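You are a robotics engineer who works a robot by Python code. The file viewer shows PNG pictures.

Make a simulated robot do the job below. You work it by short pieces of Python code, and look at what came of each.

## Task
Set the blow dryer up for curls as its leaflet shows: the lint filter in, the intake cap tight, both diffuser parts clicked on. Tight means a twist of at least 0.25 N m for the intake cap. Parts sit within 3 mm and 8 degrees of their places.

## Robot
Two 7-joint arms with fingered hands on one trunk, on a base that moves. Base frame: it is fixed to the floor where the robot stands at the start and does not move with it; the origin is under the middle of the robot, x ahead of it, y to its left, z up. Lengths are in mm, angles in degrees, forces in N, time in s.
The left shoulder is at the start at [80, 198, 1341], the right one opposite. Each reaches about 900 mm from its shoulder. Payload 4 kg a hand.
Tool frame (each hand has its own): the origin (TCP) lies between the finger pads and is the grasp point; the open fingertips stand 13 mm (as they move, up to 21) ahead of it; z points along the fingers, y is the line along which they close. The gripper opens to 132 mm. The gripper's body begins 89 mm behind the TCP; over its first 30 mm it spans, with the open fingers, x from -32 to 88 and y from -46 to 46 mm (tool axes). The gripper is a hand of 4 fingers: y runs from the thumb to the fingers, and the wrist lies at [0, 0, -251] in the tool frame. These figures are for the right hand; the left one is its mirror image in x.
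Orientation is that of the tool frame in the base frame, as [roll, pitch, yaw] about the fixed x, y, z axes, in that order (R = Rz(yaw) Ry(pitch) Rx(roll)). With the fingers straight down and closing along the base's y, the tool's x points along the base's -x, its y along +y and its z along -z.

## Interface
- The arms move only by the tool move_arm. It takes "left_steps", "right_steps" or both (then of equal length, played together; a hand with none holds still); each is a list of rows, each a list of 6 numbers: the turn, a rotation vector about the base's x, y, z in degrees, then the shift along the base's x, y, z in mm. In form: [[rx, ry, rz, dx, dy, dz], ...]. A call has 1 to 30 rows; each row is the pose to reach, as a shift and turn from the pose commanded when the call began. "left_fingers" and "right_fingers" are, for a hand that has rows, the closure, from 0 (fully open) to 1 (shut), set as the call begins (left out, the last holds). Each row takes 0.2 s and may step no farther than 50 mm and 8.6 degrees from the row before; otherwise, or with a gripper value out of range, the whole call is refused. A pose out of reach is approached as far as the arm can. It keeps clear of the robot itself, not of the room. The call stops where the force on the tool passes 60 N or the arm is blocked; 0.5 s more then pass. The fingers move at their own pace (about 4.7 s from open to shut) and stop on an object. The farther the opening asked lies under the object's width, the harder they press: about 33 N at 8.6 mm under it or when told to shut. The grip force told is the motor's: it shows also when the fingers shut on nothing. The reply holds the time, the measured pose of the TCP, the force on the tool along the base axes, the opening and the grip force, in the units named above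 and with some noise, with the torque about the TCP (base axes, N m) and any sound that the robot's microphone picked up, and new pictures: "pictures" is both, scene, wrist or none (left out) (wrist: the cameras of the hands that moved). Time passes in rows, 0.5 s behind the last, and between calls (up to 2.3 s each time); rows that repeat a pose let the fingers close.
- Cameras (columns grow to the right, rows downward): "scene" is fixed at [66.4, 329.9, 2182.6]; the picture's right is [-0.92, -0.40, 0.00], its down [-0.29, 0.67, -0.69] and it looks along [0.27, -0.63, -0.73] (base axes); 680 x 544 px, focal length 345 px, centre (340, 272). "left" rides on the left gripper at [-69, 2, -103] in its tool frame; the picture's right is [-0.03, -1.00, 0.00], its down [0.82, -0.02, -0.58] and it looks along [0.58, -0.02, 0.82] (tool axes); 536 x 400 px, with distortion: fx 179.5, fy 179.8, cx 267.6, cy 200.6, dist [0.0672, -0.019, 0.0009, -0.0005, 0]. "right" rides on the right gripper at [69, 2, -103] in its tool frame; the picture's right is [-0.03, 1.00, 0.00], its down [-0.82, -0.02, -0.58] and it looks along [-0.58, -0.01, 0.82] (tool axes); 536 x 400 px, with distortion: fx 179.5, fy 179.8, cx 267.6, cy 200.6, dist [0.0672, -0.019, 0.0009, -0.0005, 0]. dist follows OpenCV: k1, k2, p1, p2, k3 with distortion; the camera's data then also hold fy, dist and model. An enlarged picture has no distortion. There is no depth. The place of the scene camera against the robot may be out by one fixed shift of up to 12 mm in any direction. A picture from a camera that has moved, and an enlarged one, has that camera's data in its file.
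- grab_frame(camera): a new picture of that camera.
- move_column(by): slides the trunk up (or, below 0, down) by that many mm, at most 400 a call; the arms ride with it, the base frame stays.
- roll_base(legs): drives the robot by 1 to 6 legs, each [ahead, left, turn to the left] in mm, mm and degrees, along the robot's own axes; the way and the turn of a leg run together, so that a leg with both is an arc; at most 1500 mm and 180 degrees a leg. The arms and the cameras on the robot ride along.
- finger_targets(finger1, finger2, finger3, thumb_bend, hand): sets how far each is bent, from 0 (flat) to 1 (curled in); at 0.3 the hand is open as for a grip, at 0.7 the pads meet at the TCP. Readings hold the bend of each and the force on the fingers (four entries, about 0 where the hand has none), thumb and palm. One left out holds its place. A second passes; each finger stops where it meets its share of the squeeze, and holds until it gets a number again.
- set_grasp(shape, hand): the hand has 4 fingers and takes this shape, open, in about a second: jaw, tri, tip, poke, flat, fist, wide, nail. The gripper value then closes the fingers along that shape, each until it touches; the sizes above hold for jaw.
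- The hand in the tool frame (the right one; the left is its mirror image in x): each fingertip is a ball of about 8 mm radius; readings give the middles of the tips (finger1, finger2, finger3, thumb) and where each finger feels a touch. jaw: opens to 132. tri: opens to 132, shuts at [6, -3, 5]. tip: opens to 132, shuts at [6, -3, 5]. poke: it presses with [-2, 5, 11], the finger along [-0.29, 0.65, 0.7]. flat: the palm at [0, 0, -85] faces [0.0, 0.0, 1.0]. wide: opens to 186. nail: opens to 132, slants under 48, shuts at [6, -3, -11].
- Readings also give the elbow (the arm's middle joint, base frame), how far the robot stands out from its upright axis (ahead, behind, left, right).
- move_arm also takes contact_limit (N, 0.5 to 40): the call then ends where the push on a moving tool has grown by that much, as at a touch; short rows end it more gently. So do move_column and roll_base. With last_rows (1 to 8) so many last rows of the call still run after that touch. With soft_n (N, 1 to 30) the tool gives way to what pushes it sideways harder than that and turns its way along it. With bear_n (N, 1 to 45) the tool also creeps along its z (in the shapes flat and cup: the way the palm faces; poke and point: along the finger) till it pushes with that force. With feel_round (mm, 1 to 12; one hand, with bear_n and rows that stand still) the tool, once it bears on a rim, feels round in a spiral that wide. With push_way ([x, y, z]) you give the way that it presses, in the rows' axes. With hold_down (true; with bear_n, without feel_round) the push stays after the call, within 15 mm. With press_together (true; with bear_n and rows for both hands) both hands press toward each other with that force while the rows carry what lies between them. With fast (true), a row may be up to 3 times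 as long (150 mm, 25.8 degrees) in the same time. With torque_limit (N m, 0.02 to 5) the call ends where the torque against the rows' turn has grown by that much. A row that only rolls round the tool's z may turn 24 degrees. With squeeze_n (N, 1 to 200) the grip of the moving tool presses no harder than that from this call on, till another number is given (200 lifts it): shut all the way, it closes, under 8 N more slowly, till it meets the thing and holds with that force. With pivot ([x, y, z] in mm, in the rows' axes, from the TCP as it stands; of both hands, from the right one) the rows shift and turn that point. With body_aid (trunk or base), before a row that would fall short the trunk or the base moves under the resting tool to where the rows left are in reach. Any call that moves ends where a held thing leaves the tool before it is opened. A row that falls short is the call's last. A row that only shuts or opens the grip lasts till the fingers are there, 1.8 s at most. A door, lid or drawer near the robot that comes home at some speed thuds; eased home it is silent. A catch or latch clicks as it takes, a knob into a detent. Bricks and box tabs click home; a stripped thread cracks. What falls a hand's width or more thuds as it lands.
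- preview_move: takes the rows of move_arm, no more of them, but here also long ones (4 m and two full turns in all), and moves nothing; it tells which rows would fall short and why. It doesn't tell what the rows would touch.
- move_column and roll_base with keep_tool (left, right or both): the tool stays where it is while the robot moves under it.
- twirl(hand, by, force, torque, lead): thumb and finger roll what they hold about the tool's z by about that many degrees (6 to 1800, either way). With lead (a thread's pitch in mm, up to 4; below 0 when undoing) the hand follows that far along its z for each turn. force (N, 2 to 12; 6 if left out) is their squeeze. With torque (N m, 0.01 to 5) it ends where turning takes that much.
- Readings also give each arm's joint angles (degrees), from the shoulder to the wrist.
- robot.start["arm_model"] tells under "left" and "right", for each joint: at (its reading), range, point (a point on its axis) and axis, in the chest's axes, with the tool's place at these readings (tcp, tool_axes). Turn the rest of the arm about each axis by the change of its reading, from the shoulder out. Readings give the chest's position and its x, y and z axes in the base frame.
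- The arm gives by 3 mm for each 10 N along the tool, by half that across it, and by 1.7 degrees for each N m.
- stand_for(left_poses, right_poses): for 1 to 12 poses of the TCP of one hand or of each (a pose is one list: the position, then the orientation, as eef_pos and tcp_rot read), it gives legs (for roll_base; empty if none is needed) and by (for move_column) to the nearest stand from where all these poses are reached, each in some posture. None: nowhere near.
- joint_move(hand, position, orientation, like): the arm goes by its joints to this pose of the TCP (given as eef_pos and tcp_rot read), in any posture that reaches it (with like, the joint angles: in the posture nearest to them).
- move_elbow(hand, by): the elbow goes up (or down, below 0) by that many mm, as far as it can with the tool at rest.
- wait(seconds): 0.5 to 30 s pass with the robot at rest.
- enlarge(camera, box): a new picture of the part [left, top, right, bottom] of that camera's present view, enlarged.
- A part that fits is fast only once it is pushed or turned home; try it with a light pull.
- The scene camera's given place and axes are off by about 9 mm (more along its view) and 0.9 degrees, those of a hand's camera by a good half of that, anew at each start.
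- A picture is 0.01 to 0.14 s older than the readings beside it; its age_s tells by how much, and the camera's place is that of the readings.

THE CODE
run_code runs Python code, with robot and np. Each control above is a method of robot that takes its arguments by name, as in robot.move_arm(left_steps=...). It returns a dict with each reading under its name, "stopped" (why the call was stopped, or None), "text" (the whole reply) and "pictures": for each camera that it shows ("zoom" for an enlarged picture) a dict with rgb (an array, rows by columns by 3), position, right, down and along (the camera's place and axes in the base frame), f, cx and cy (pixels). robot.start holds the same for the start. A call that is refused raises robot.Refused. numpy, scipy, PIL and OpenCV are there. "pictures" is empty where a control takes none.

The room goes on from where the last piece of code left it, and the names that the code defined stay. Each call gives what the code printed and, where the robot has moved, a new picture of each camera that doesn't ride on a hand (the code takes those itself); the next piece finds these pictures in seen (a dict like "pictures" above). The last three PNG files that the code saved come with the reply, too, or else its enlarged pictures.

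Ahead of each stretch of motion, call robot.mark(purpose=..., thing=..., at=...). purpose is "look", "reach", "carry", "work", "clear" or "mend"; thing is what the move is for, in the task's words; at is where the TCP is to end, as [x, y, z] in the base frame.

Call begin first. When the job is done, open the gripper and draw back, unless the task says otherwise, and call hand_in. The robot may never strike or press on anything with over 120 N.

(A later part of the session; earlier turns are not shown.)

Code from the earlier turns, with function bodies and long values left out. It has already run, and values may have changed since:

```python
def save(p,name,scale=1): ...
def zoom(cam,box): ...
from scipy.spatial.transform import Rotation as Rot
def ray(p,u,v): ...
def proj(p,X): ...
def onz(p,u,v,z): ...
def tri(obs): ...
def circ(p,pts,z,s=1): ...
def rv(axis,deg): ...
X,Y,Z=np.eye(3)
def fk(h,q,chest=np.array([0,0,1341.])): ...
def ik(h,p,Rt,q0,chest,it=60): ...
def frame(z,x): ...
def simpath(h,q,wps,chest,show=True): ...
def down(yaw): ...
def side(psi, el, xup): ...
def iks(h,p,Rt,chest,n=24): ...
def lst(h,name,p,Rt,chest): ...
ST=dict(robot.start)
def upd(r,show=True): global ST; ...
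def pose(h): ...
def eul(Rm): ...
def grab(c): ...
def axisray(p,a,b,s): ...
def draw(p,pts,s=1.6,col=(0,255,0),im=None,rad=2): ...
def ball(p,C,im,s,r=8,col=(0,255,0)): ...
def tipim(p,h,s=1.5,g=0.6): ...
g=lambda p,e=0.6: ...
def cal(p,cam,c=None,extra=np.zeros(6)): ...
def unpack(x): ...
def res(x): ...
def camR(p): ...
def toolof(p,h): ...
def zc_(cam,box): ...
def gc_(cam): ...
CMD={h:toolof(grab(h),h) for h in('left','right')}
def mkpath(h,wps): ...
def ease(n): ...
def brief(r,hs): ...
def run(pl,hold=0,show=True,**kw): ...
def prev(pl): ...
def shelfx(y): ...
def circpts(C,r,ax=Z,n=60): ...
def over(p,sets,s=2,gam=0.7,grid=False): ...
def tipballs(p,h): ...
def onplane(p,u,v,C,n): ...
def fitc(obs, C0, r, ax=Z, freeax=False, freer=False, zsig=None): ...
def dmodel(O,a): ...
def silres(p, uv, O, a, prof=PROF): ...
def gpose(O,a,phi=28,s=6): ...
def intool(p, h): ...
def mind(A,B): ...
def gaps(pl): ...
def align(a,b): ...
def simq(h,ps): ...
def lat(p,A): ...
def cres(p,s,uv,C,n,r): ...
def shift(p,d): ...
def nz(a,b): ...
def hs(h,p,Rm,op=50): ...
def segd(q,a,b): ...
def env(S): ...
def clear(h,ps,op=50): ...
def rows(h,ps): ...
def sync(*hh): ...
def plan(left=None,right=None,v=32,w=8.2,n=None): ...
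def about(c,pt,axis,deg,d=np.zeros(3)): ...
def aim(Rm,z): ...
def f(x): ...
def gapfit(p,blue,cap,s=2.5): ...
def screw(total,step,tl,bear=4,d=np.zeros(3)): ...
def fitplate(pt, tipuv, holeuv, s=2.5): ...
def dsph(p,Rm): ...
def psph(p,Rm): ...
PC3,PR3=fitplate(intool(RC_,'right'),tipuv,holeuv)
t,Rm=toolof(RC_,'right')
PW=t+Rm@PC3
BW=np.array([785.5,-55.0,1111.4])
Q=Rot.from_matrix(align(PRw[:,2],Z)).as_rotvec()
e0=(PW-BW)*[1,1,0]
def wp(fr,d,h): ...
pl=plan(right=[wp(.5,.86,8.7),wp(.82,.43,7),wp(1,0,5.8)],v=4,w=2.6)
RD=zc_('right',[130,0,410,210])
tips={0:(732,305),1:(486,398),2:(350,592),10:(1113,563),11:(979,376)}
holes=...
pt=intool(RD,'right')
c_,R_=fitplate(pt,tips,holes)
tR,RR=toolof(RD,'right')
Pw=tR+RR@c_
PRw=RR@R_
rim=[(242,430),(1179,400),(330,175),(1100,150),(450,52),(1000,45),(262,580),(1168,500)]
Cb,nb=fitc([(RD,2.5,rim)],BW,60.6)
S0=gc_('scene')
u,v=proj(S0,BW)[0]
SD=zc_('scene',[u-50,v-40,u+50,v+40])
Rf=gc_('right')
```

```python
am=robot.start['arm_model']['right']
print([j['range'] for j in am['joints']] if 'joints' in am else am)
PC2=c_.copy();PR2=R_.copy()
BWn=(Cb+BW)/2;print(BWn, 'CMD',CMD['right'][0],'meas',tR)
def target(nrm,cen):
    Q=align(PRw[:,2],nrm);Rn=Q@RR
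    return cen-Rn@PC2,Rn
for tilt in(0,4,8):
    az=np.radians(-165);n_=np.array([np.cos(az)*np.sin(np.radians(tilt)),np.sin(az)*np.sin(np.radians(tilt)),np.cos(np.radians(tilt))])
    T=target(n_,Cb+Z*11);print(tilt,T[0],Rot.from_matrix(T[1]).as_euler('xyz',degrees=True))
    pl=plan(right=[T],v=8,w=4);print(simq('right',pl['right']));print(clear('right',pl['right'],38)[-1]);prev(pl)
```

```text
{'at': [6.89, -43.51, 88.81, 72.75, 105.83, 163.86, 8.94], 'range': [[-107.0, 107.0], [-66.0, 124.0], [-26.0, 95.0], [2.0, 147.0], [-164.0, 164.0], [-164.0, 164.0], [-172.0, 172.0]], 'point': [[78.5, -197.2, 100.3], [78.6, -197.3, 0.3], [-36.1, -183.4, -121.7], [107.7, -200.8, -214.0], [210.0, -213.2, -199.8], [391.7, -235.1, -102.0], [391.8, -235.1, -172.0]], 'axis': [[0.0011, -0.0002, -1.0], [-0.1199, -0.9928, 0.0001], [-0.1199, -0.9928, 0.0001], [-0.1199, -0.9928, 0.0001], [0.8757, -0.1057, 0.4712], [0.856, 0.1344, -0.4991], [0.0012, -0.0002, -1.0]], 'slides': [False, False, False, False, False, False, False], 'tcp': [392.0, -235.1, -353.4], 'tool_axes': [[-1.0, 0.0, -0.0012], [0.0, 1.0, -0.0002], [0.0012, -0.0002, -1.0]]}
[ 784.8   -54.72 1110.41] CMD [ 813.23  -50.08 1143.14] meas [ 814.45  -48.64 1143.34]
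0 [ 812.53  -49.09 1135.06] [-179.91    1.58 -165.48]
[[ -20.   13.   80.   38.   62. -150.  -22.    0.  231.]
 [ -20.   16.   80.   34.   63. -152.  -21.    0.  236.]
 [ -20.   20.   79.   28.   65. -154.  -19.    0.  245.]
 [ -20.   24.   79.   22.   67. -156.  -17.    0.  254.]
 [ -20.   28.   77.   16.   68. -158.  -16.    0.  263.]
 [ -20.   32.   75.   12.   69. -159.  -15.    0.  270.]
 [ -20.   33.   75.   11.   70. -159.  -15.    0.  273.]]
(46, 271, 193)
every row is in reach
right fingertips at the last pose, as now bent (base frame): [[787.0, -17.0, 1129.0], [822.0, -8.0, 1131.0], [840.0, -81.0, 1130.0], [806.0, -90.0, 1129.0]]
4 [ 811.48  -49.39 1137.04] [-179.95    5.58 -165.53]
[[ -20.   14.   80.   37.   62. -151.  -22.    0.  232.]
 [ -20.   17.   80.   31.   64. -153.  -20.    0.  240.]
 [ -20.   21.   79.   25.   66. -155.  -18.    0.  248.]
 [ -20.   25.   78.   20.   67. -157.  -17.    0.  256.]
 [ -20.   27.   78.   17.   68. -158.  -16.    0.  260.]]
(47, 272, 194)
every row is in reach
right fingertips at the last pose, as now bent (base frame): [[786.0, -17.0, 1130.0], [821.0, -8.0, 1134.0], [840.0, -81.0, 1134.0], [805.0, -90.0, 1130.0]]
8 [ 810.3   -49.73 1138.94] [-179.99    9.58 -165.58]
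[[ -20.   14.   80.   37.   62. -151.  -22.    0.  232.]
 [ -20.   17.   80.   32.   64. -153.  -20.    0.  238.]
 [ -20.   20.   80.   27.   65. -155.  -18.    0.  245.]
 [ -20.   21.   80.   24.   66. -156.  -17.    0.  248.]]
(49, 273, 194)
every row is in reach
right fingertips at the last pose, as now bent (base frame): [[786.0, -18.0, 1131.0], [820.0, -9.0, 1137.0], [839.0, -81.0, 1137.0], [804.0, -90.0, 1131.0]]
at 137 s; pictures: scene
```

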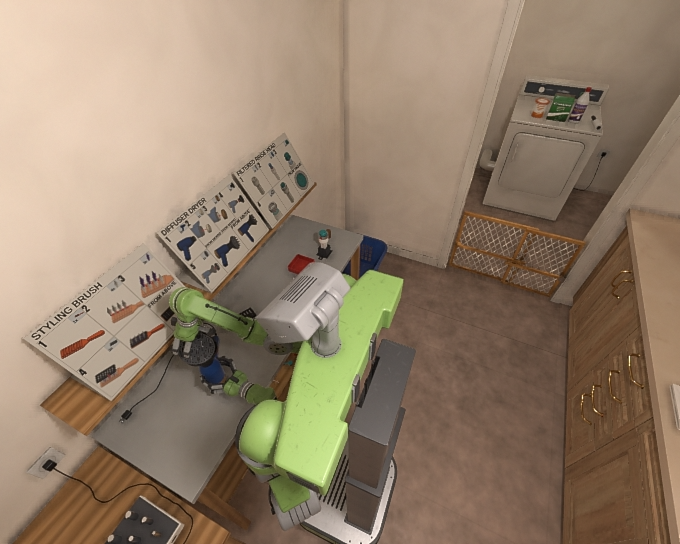

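```python
def rel(Tm,tm,Rm_):
    # a pose in the picture's coordinates -> commanded coordinates
    Q=CMD['right'][1]@Rm_.T
    return CMD['right'][0]+Q@(Tm[0]-tm),Q@Tm[1]
T=rel(target(Z,Cb+Z*9.5),tR,RR);print(T[0],Rot.from_matrix(T[1]).as_euler('xyz',degrees=True))
pl=plan(right=[T],v=8,w=4)
robot.mark(purpose='mend',thing='diffuser finger plate',at=T[0].tolist())
r=run(pl,contact_limit=6)
RE=zc_('right',[130,0,410,210]);SE=zc_('scene',[u-50,v-40,u+50,v+40])
save(over(SE,[],2,0.6),'a.png');save(over(RE,[],2.5,0.6),'b.png')
```

```text
[ 811.33  -50.49 1133.36] [ 179.92    1.72 -165.53]
right pos [811.7, -51.4, 1134.7] rot [179.8, 1.5, -165.4] F [0.3, -0.1, -0.3] T [0.01, 0.01, 0.0] w 59.6 g 0.1 
   ff [0.1, 0.0, 0.0, 0.0, 0.2, 0.0] bend [0.52, 0.52, 0.52, 0.52] tips [[17.9, 37.3, 4.1], [-18.2, 37.9, 5.2], [-17.9, -38.1, 4.9], [18.2, -38.3, 4.8]] 
   q [-20.0, 32.5, 76.3, 9.1, 67.8, -157.0, -16.7] cmd [ 811.33  -50.49 1133.36]
t: 139.5 | left_touch: [[-17.8, 37.1, 6.7], [18.1, 38.3, 6.4], [18.1, -38.0, 5.9], [-17.5, -38.3, 5.5]] | right joints allow a turn about the tool's z of: [190.0, -160.0] | chest position: [233.4, -34.6, 1329.2] | stops so far: 3
at 139 s; pictures: scene, a.png, b.png
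```

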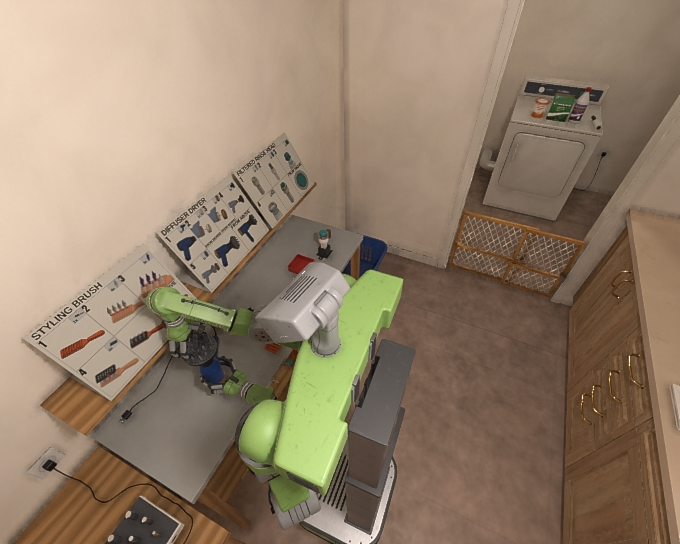

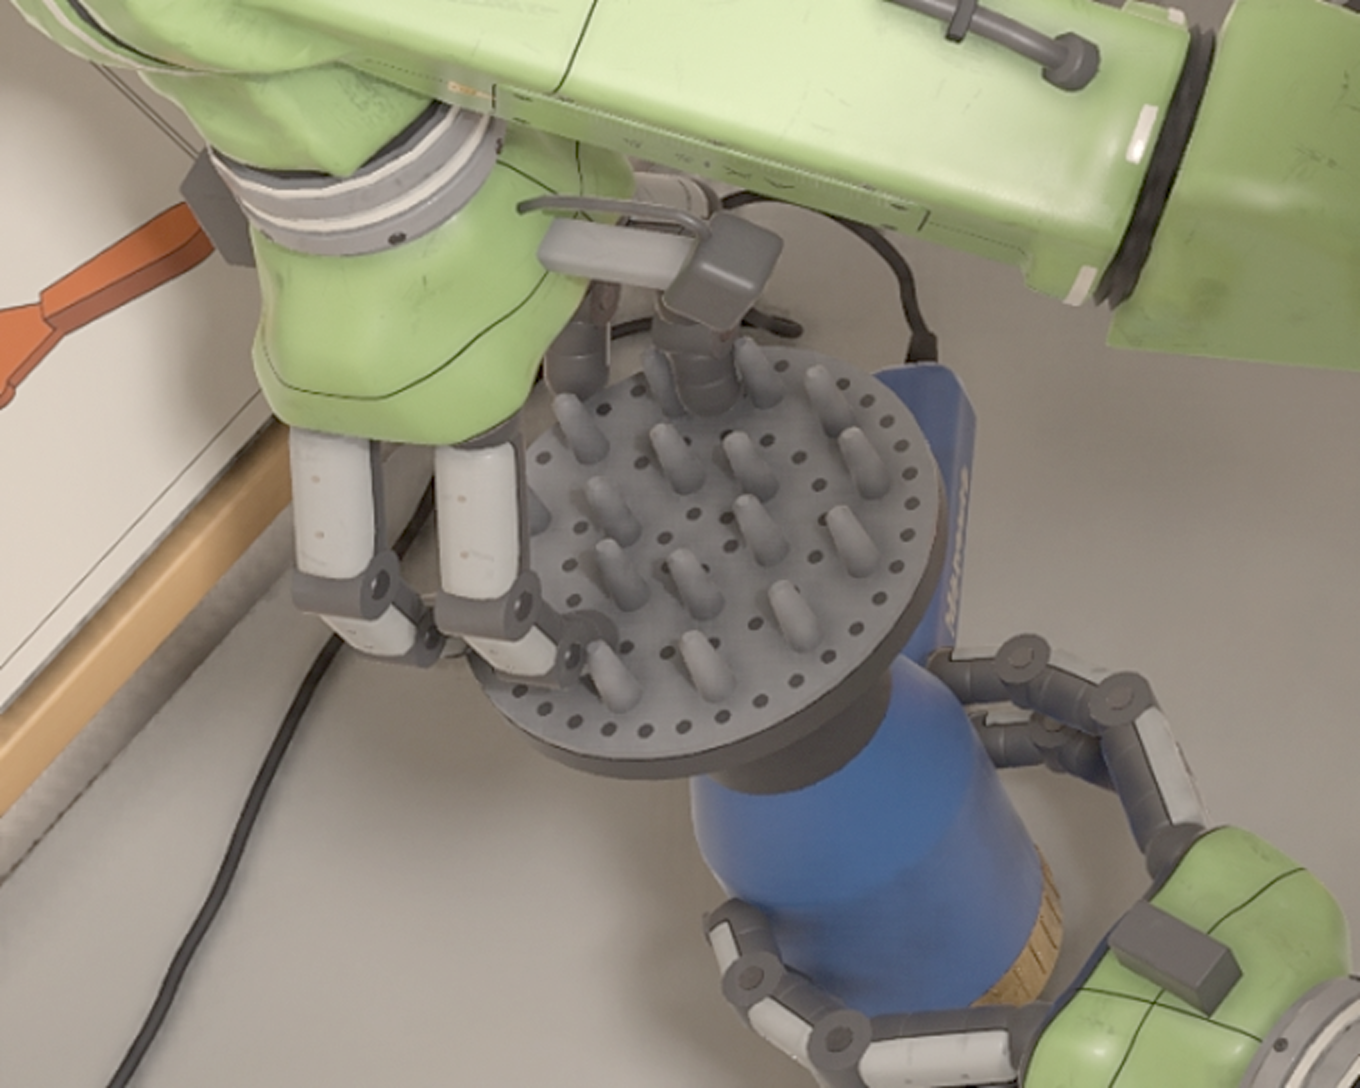

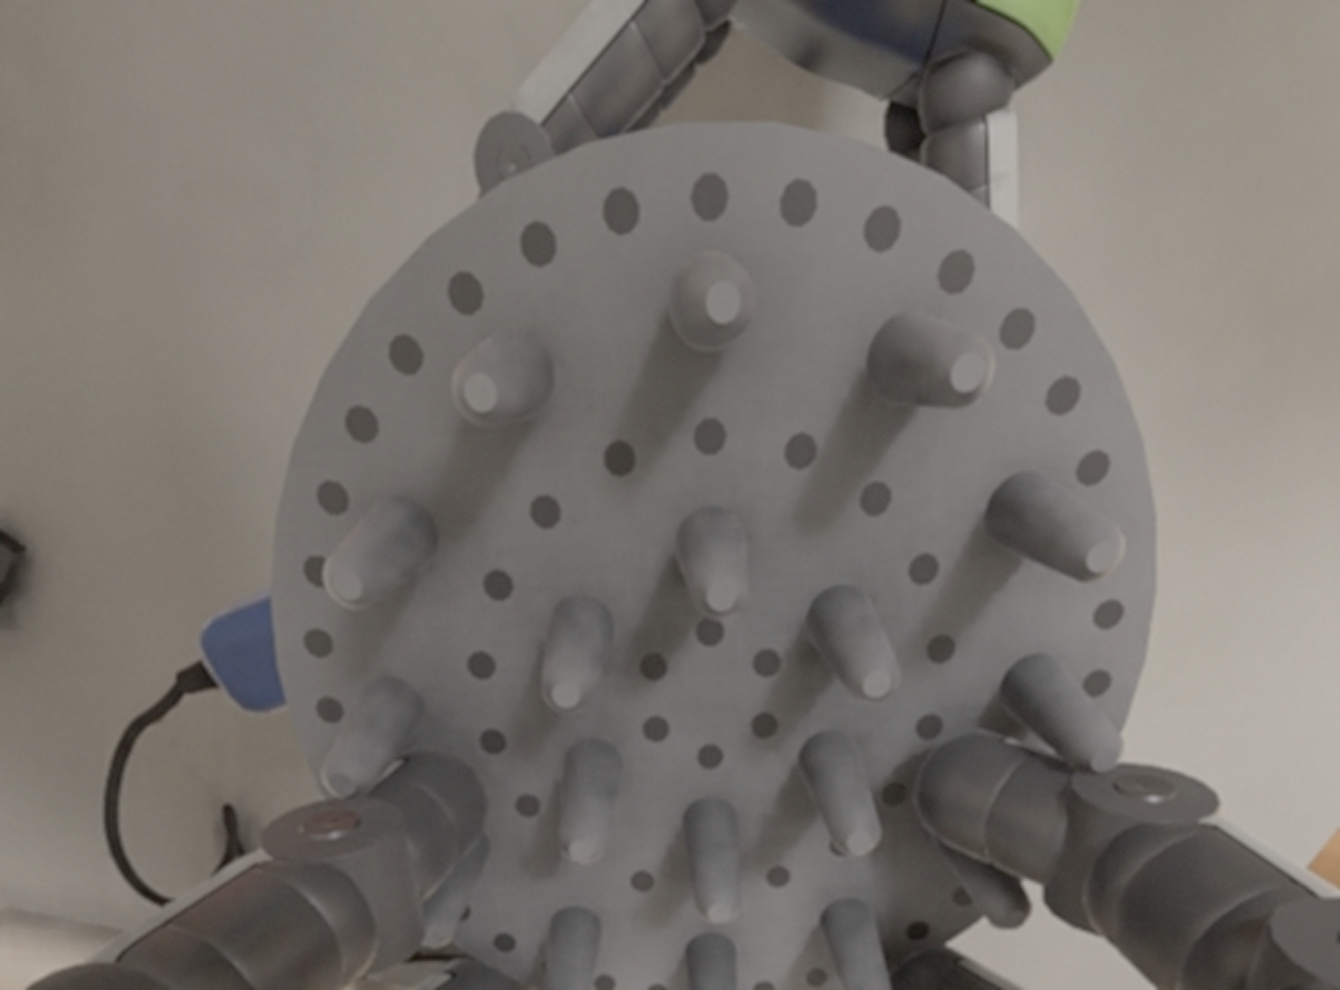

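```python
tips={0:(722,301),1:(479,393),2:(345,586),10:(1102,558),11:(967,372)}
holes={0:(709,196),1:(621,210),2:(538,243),3:(465,292),4:(406,354),5:(361,424),6:(332,497),8:(318,642),9:(329,710),-1:(798,202),-2:(882,228),-3:(956,271),-4:(1017,329),-5:(1063,395),-6:(1093,467),-8:(1109,614),-9:(1097,683)}
pt=intool(RE,'right');c_,R_=fitplate(pt,tips,holes)
tR,RR=toolof(RE,'right');Pw=tR+RR@c_;PRw=RR@R_
print('plate',Pw,'normal',PRw[:,2].round(3).tolist(),'tilt',np.degrees(np.arccos(PRw[2,2])),'az',np.degrees(np.arctan2(PRw[1,2],PRw[0,2])), Pw-Cb)
SE2=zc_('scene',[u-22,v-18,u+23,v+18+3]);save(over(SE2,[],2,0.5),'a.png')
L=gc_('left');save(over(L,[circpts(Cb,60.6)],2.5,0.6),'b.png')
```

```text
[29.24  1.34 14.93] [ -0.6  -43.19  -0.14] [25.32 53.72 -0.06] rms px 0.4103381190778889
plate [ 782.    -56.64 1118.3 ] normal [-0.013, -0.011, 1.0] tilt 0.9869064685872191 az -138.12527521079178 [-2.09 -2.21  8.88]
at 139 s; pictures: a.png, b.png
```

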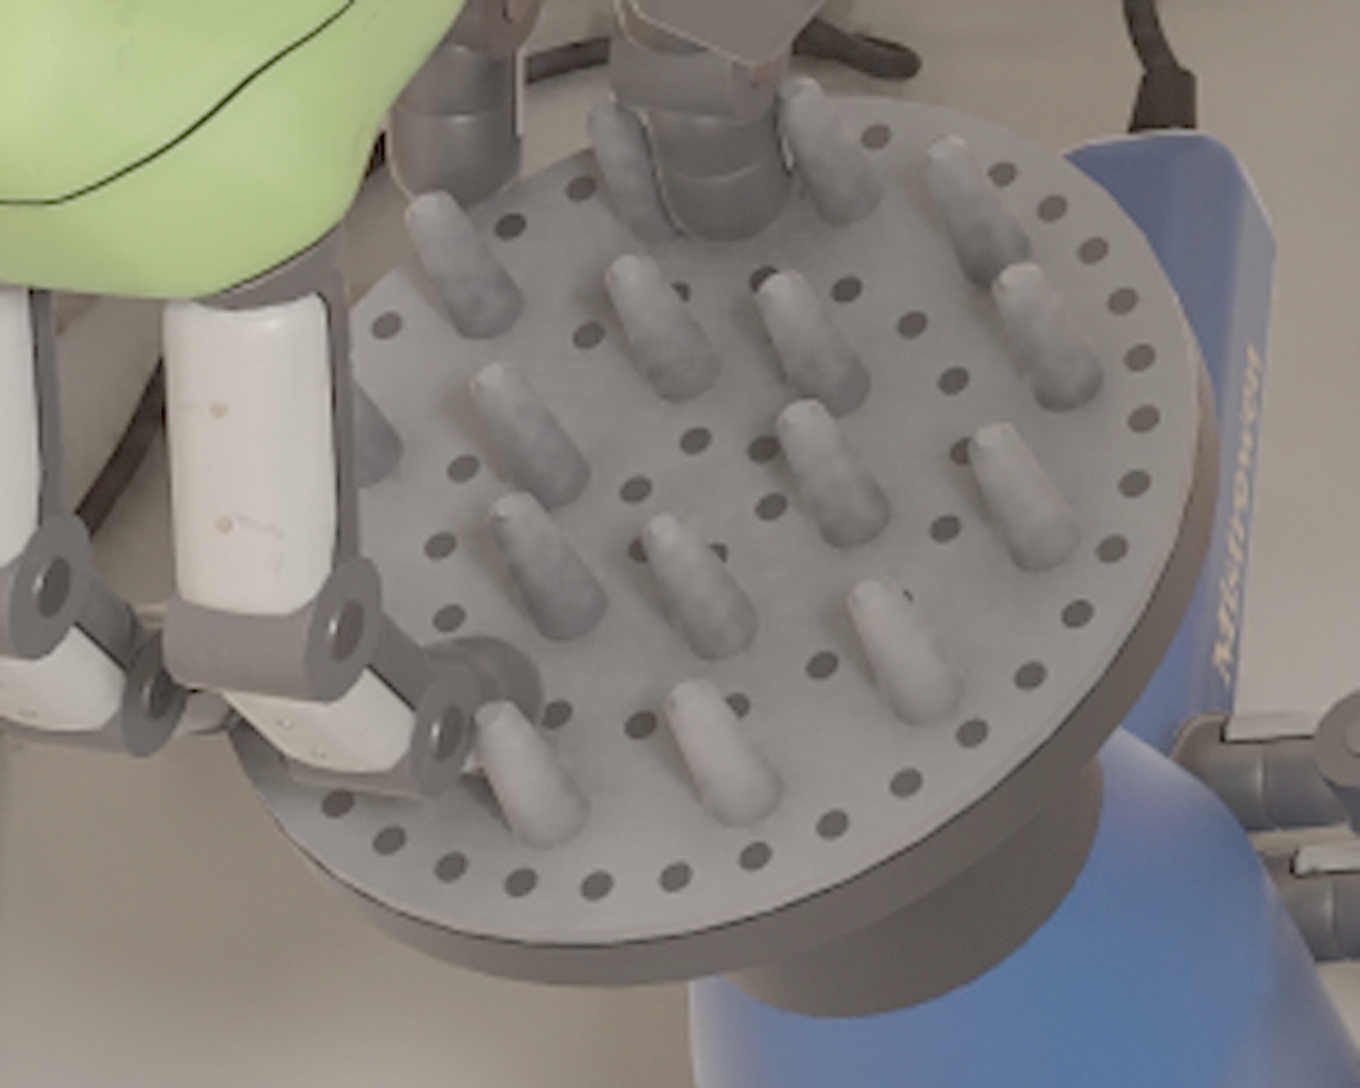

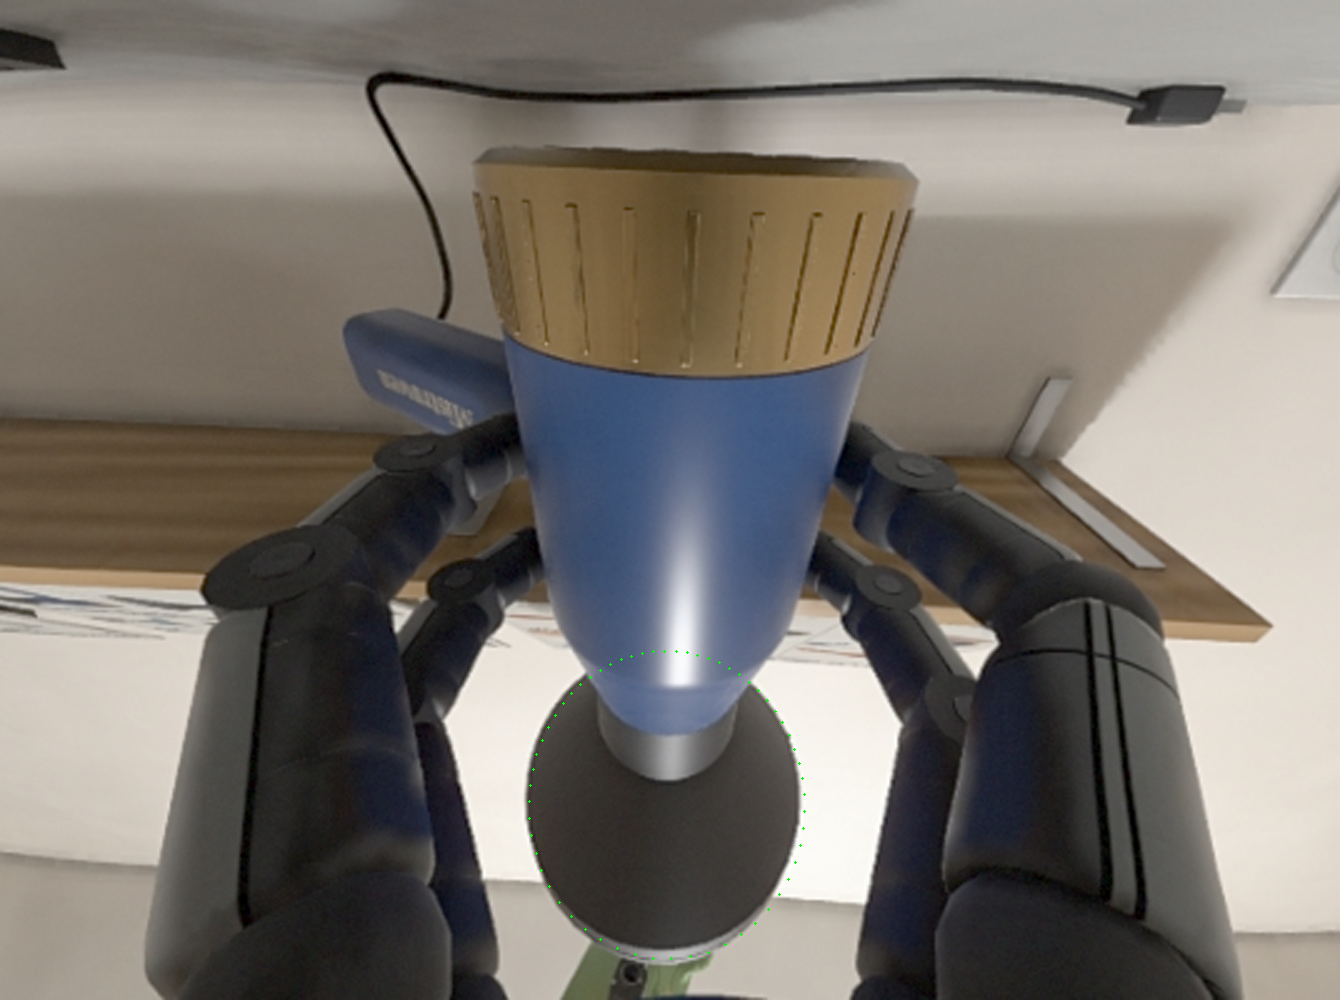

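```python
LE=zc_('left',[190,280,340,392]);save(over(LE,[],2.5,0.6),'b.png')
SE3=zc_('scene',[u-22,v-18,u+23,v+18+3])
im=SE3['rgb'].astype(float);im=np.clip((im-20)*2.2,0,255).astype(np.uint8);save(im,'a.png',2)
print(SE2['rgb'].shape,SE2['f'],SE2['cx'],SE2['cy'])
```

```text
(544, 680, 3) 4810.6 2313.7 -823.0
at 139 s; pictures: b.png, a.png
```

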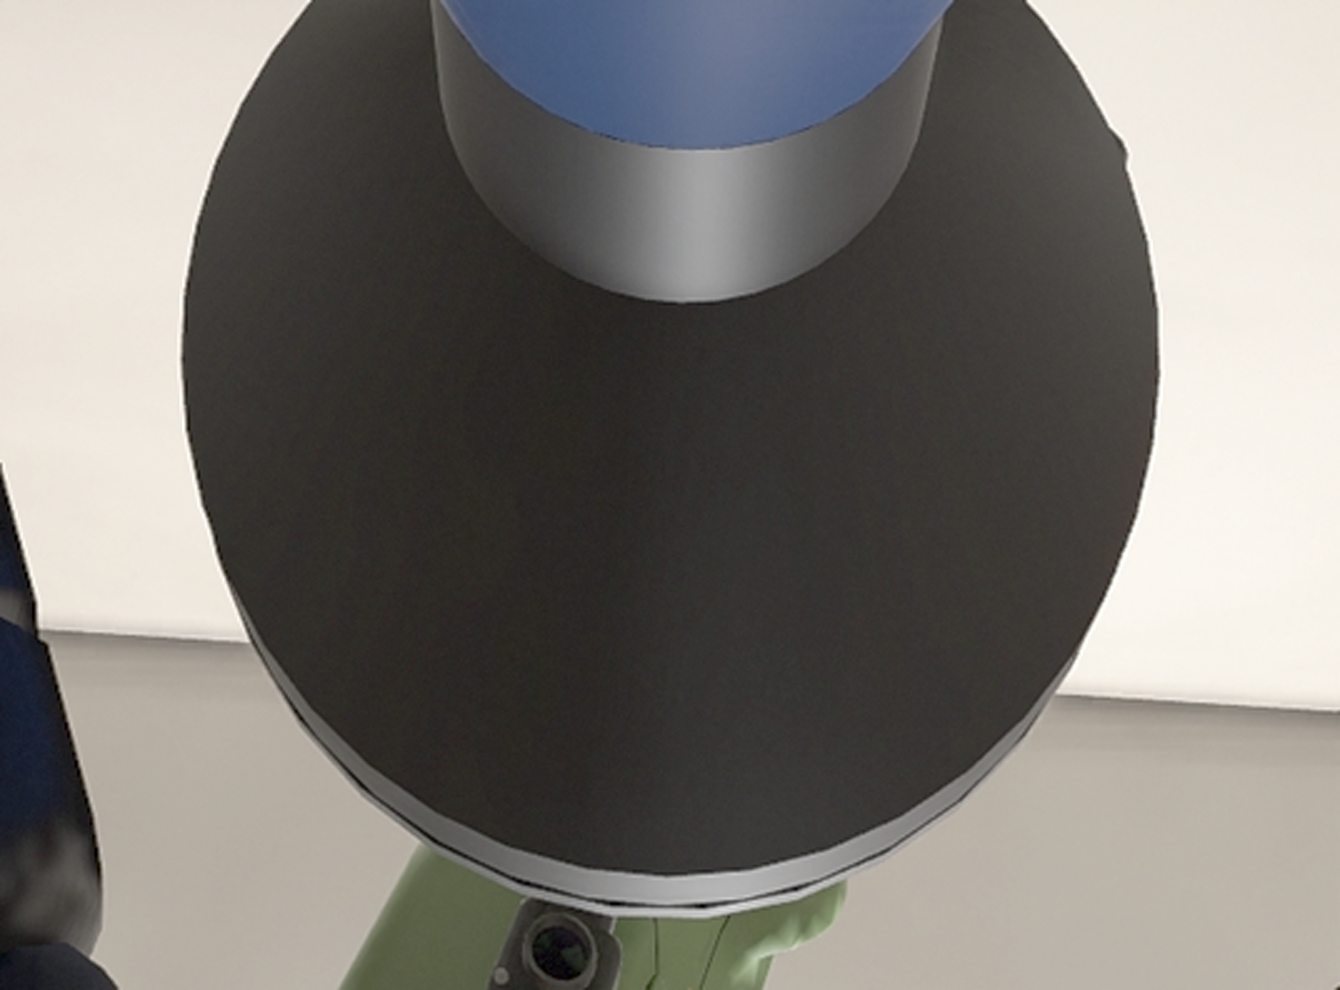

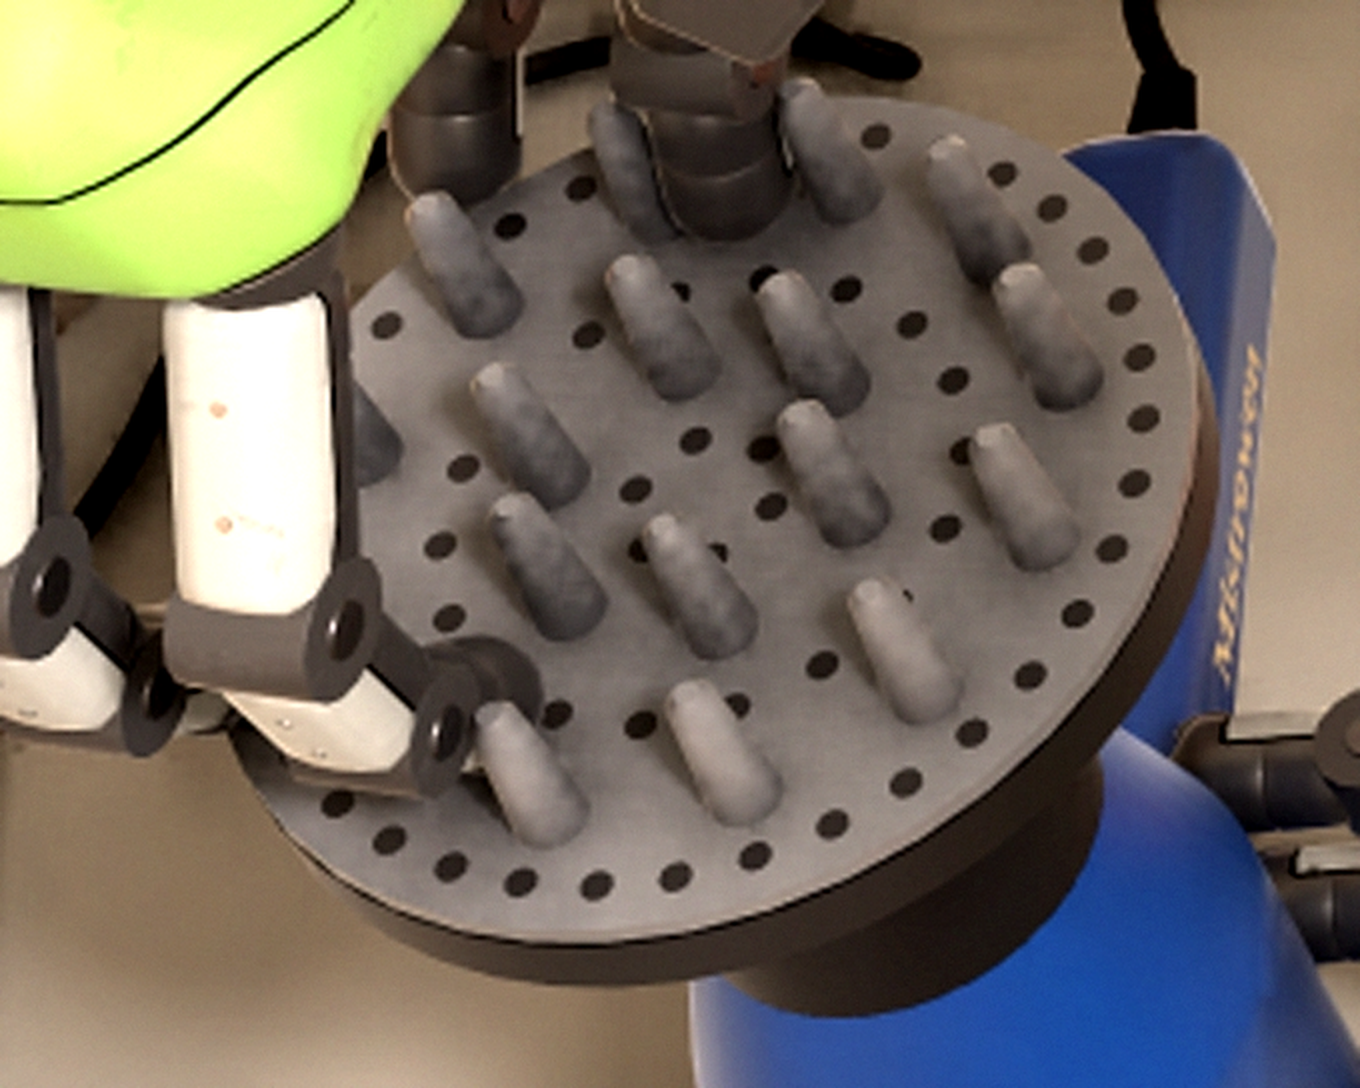

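```python
P0=CMD['right']
robot.mark(purpose='work',thing='diffuser finger plate',at=(P0[0]-Z*6).tolist())
r=run({'right':[P0]*8},bear_n=12,push_way=[0,0,-1])
brief(r,['left'])
LF=zc_('left',[190,280,340,392]);save(over(LF,[],2.5,0.6),'b.png')
SF=zc_('scene',[u-22,v-18,u+23,v+21]);save(over(SF,[],2,0.55),'a.png')
```

```text
right pos [813.1, -50.2, 1128.1] rot [179.4, 1.7, -165.5] F [0.2, 0.4, 12.8] T [0.09, 0.26, 0.0] w 59.6 g 0.0 
   ff [8.7, 0.0, 1.0, 0.1, 3.4, 0.0] bend [0.52, 0.52, 0.52, 0.52] tips [[17.7, 38.4, 5.3], [-18.2, 37.9, 5.2], [-18.4, -36.2, 4.8], [18.2, -38.3, 4.8]] 
   q [-19.8, 31.6, 75.7, 10.3, 67.4, -156.0, -17.5] cmd [ 812.14  -49.57 1128.08]
t: 141.2 | left_mean force: [-0.45, -0.45, -14.12] | left_touch: [[-17.8, 36.7, 6.3], [18.6, 38.0, 6.1], [18.5, -37.9, 5.7], [-17.3, -37.6, 5.9]] | right_mean force: [0.44, 0.62, 8.61] | right_touch: [[22.8, 39.1, 13.1], -, [-13.4, -37.7, 15.0], [22.5, -42.3, 10.8]] | right joints allow a turn about the tool's z of: [190.0, -160.0] | chest position: [233.3, -34.5, 1329.1] | heard: snap | stops so far: 3
left pos [778.7, -55.2, 960.3] rot [-158.8, -89.9, -26.7] F [-0.5, -0.9, -18.0] T [0.01, 0.13, -0.06] w 69.4 g 19.9 
   ff [16.9, 17.6, 16.9, 0.0, 16.8, 0.0] bend [0.49, 0.49, 0.49, 0.49] tips [[-18.2, 41.4, 4.3], [19.0, 42.1, 5.7], [17.6, -42.9, 5.2], [-17.9, -43.4, 4.8]] 
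   q [-41.7, -30.1, 43.8, 70.2, -87.2, -42.7, 21.2] cmd [779.72 -54.54 963.5 ]
t: 141.2 | left_mean force: [-0.45, -0.45, -14.12] | left_touch: [[-17.8, 36.7, 6.3], [18.6, 38.0, 6.1], [18.5, -37.9, 5.7], [-17.3, -37.6, 5.9]] | right_mean force: [0.44, 0.62, 8.61] | right_touch: [[22.8, 39.1, 13.1], -, [-13.4, -37.7, 15.0], [22.5, -42.3, 10.8]] | right joints allow a turn about the tool's z of: [190.0, -160.0] | chest position: [233.3, -34.5, 1329.1] | heard: snap | stops so far: 3
at 141 s; pictures: scene, b.png, a.png
```

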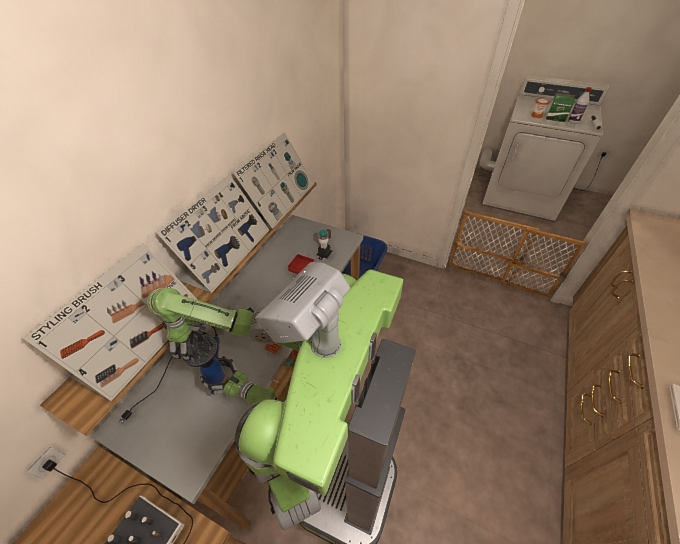

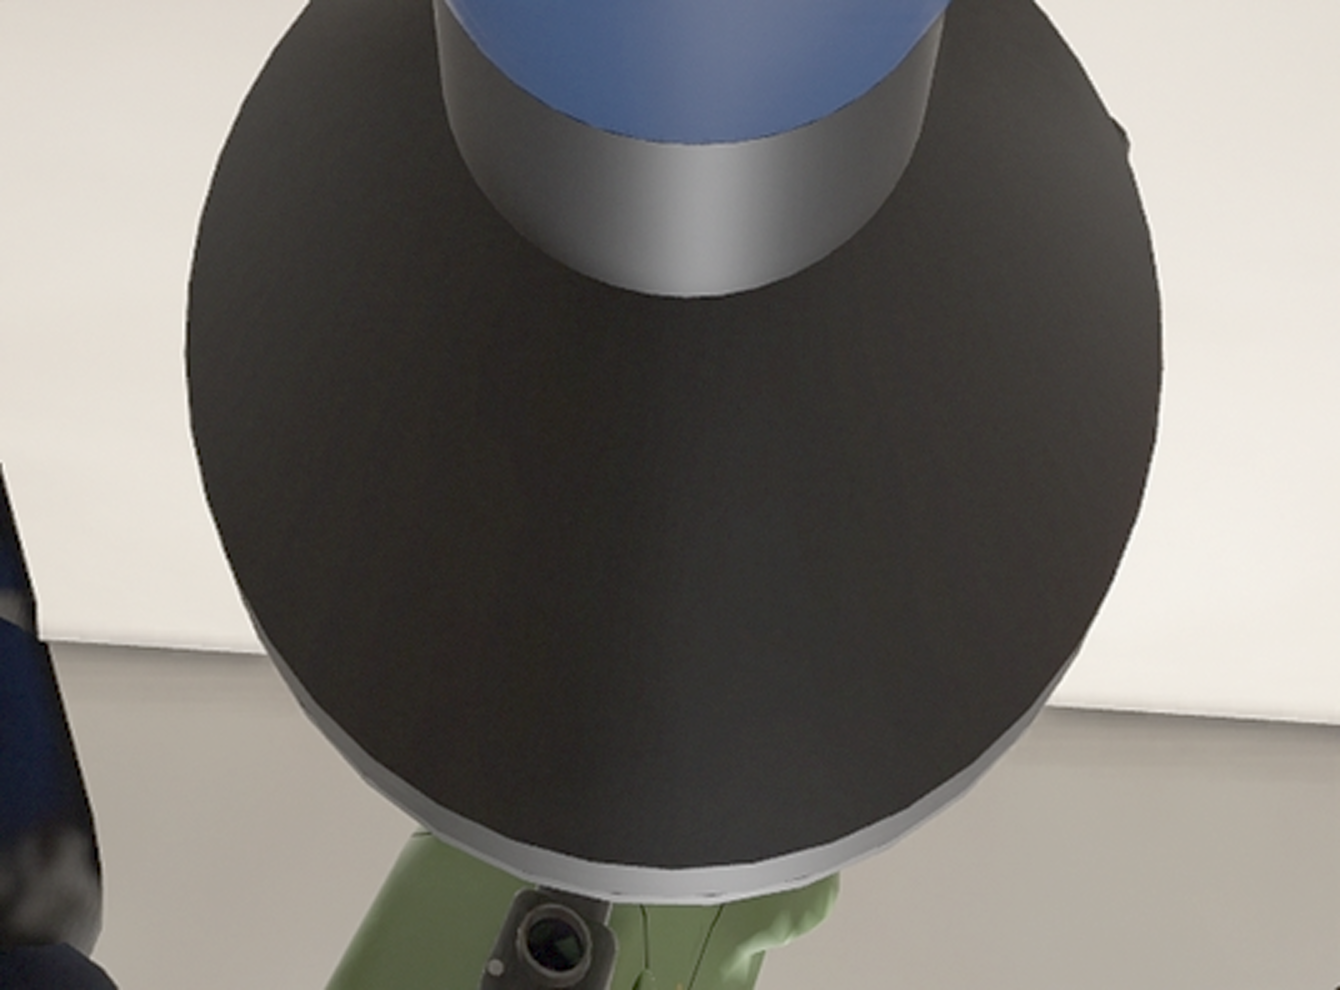

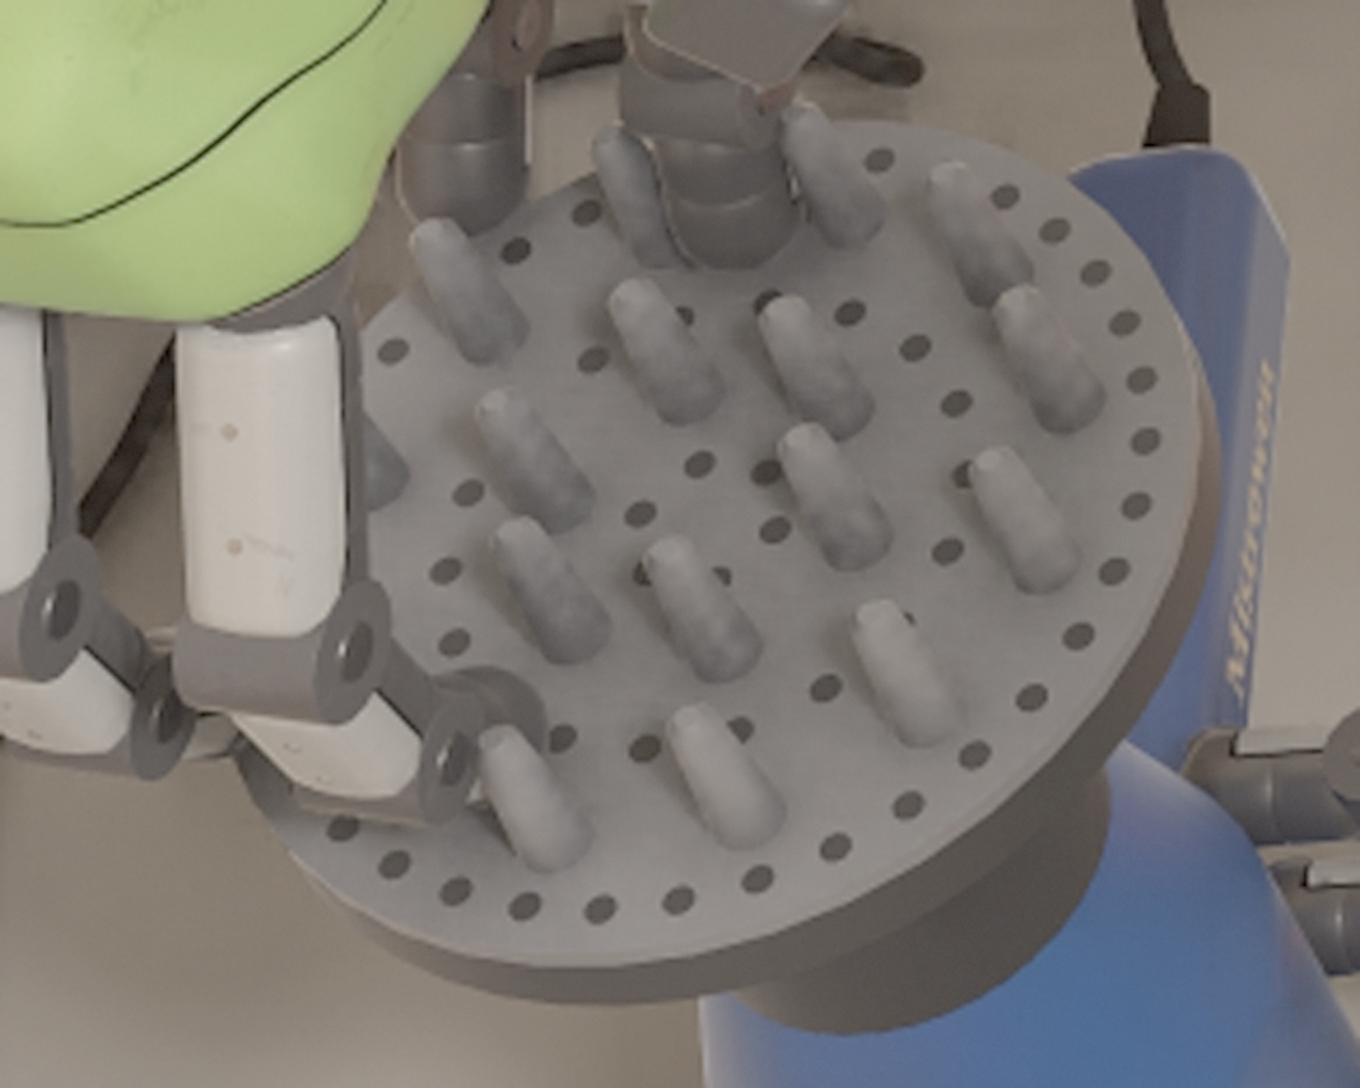

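```python
P0=CMD['right']
robot.mark(purpose='work',thing='diffuser finger plate (light pull check)',at=(P0[0]+Z*6).tolist())
r=run({'right':[(P0[0]+Z*d,P0[1]) for d in(1,2,3,3,3,3)]},right_fingers=0.72,squeeze_n=10)
print(ST['left_ft_force'],ST.get('left_mean force'))
```

```text
right pos [812.9, -50.6, 1128.6] rot [179.6, 1.7, -165.6] F [0.2, 1.3, 9.6] T [0.07, 0.19, 0.01] w 36.1 g 0.4 
   ff [13.3, 1.5, 1.2, 0.0, 3.3, 0.1] bend [0.59, 0.62, 0.61, 0.59] tips [[18.2, 27.1, 4.9], [-17.4, 22.0, 4.9], [-18.2, -22.9, 4.8], [19.5, -25.6, 4.5]] 
   q [-19.9, 31.9, 75.7, 10.1, 67.2, -156.1, -17.5] cmd [ 812.14  -49.57 1131.08]
t: 143.3 | left_mean force: [-0.61, -1.03, -14.19] | left_touch: [[-17.9, 37.1, 5.4], [17.9, 38.1, 5.6], [18.5, -38.7, 6.3], [-17.9, -37.7, 6.4]] | right_mean force: [0.77, 1.22, 8.41] | right_touch: [[21.0, 24.6, 9.0], [-11.9, 22.3, 5.4], [-12.1, -21.8, 4.7], [21.6, -23.1, 8.0]] | right joints allow a turn about the tool's z of: [190.0, -160.0] | chest position: [233.3, -34.5, 1329.1] | stops so far: 3
[-1.4, -0.8, -13.7] [-0.61, -1.03, -14.19]
at 143 s; pictures: scene
```

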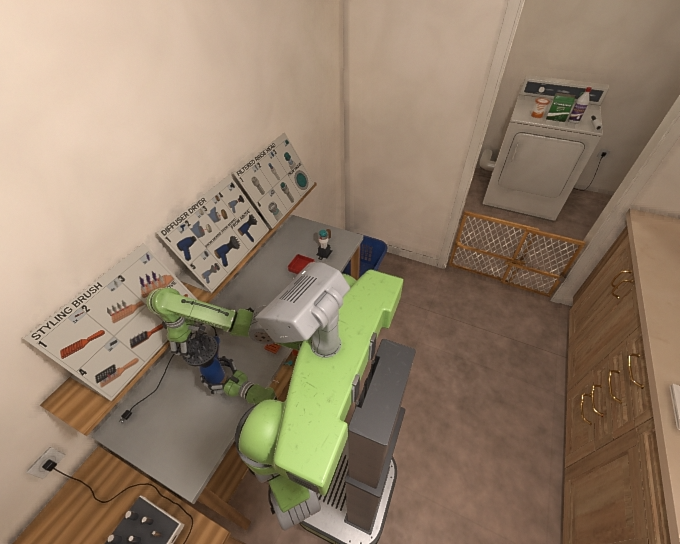

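```python
P1=CMD['right']
r=run({'right':[(P1[0]+Z*d,P1[1]) for d in(2.5,5,6.5,7.3,7.3,7.3)]})
print(ST['left_ft_force'],ST.get('left_mean force'))
LF=zc_('left',[190,280,340,392]);save(over(LF,[],2.5,0.6),'b.png')
SF=zc_('scene',[u-22,v-18,u+23,v+21]);save(over(SF,[],2,0.55),'a.png')
RF=zc_('right',[130,20,410,230]);save(over(RF,[],2.5,0.6),'c.png')
```

```text
right pos [812.1, -50.9, 1132.3] rot [179.8, 1.7, -165.4] F [0.2, 1.4, 1.0] T [0.02, -0.02, 0.01] w 35.3 g 1.1 
   ff [4.1, 1.3, 0.7, 0.1, 1.3, 0.1] bend [0.58, 0.61, 0.6, 0.59] tips [[17.6, 27.5, 4.8], [-17.7, 24.3, 4.3], [-17.6, -24.0, 5.5], [19.4, -27.7, 4.9]] 
   q [-19.9, 32.2, 76.4, 9.2, 67.4, -156.4, -17.3] cmd [ 812.14  -49.57 1138.38]
t: 145.0 | left_mean force: [-0.92, -0.48, -6.58] | left_touch: [[-18.7, 37.3, 6.0], [18.1, 37.5, 5.5], [18.4, -38.1, 5.0], [-17.9, -37.7, 5.9]] | right_mean force: [0.51, 0.71, 1.24] | right_touch: [[19.1, 25.9, 6.1], [-11.8, 23.2, 6.2], [-10.8, -23.0, 6.5], [19.5, -20.7, 6.0]] | right joints allow a turn about the tool's z of: [190.0, -160.0] | chest position: [233.4, -34.5, 1329.1] | stops so far: 3
[-0.8, 0.1, -6.6] [-0.92, -0.48, -6.58]
at 145 s; pictures: scene, b.png, a.png, c.png
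```

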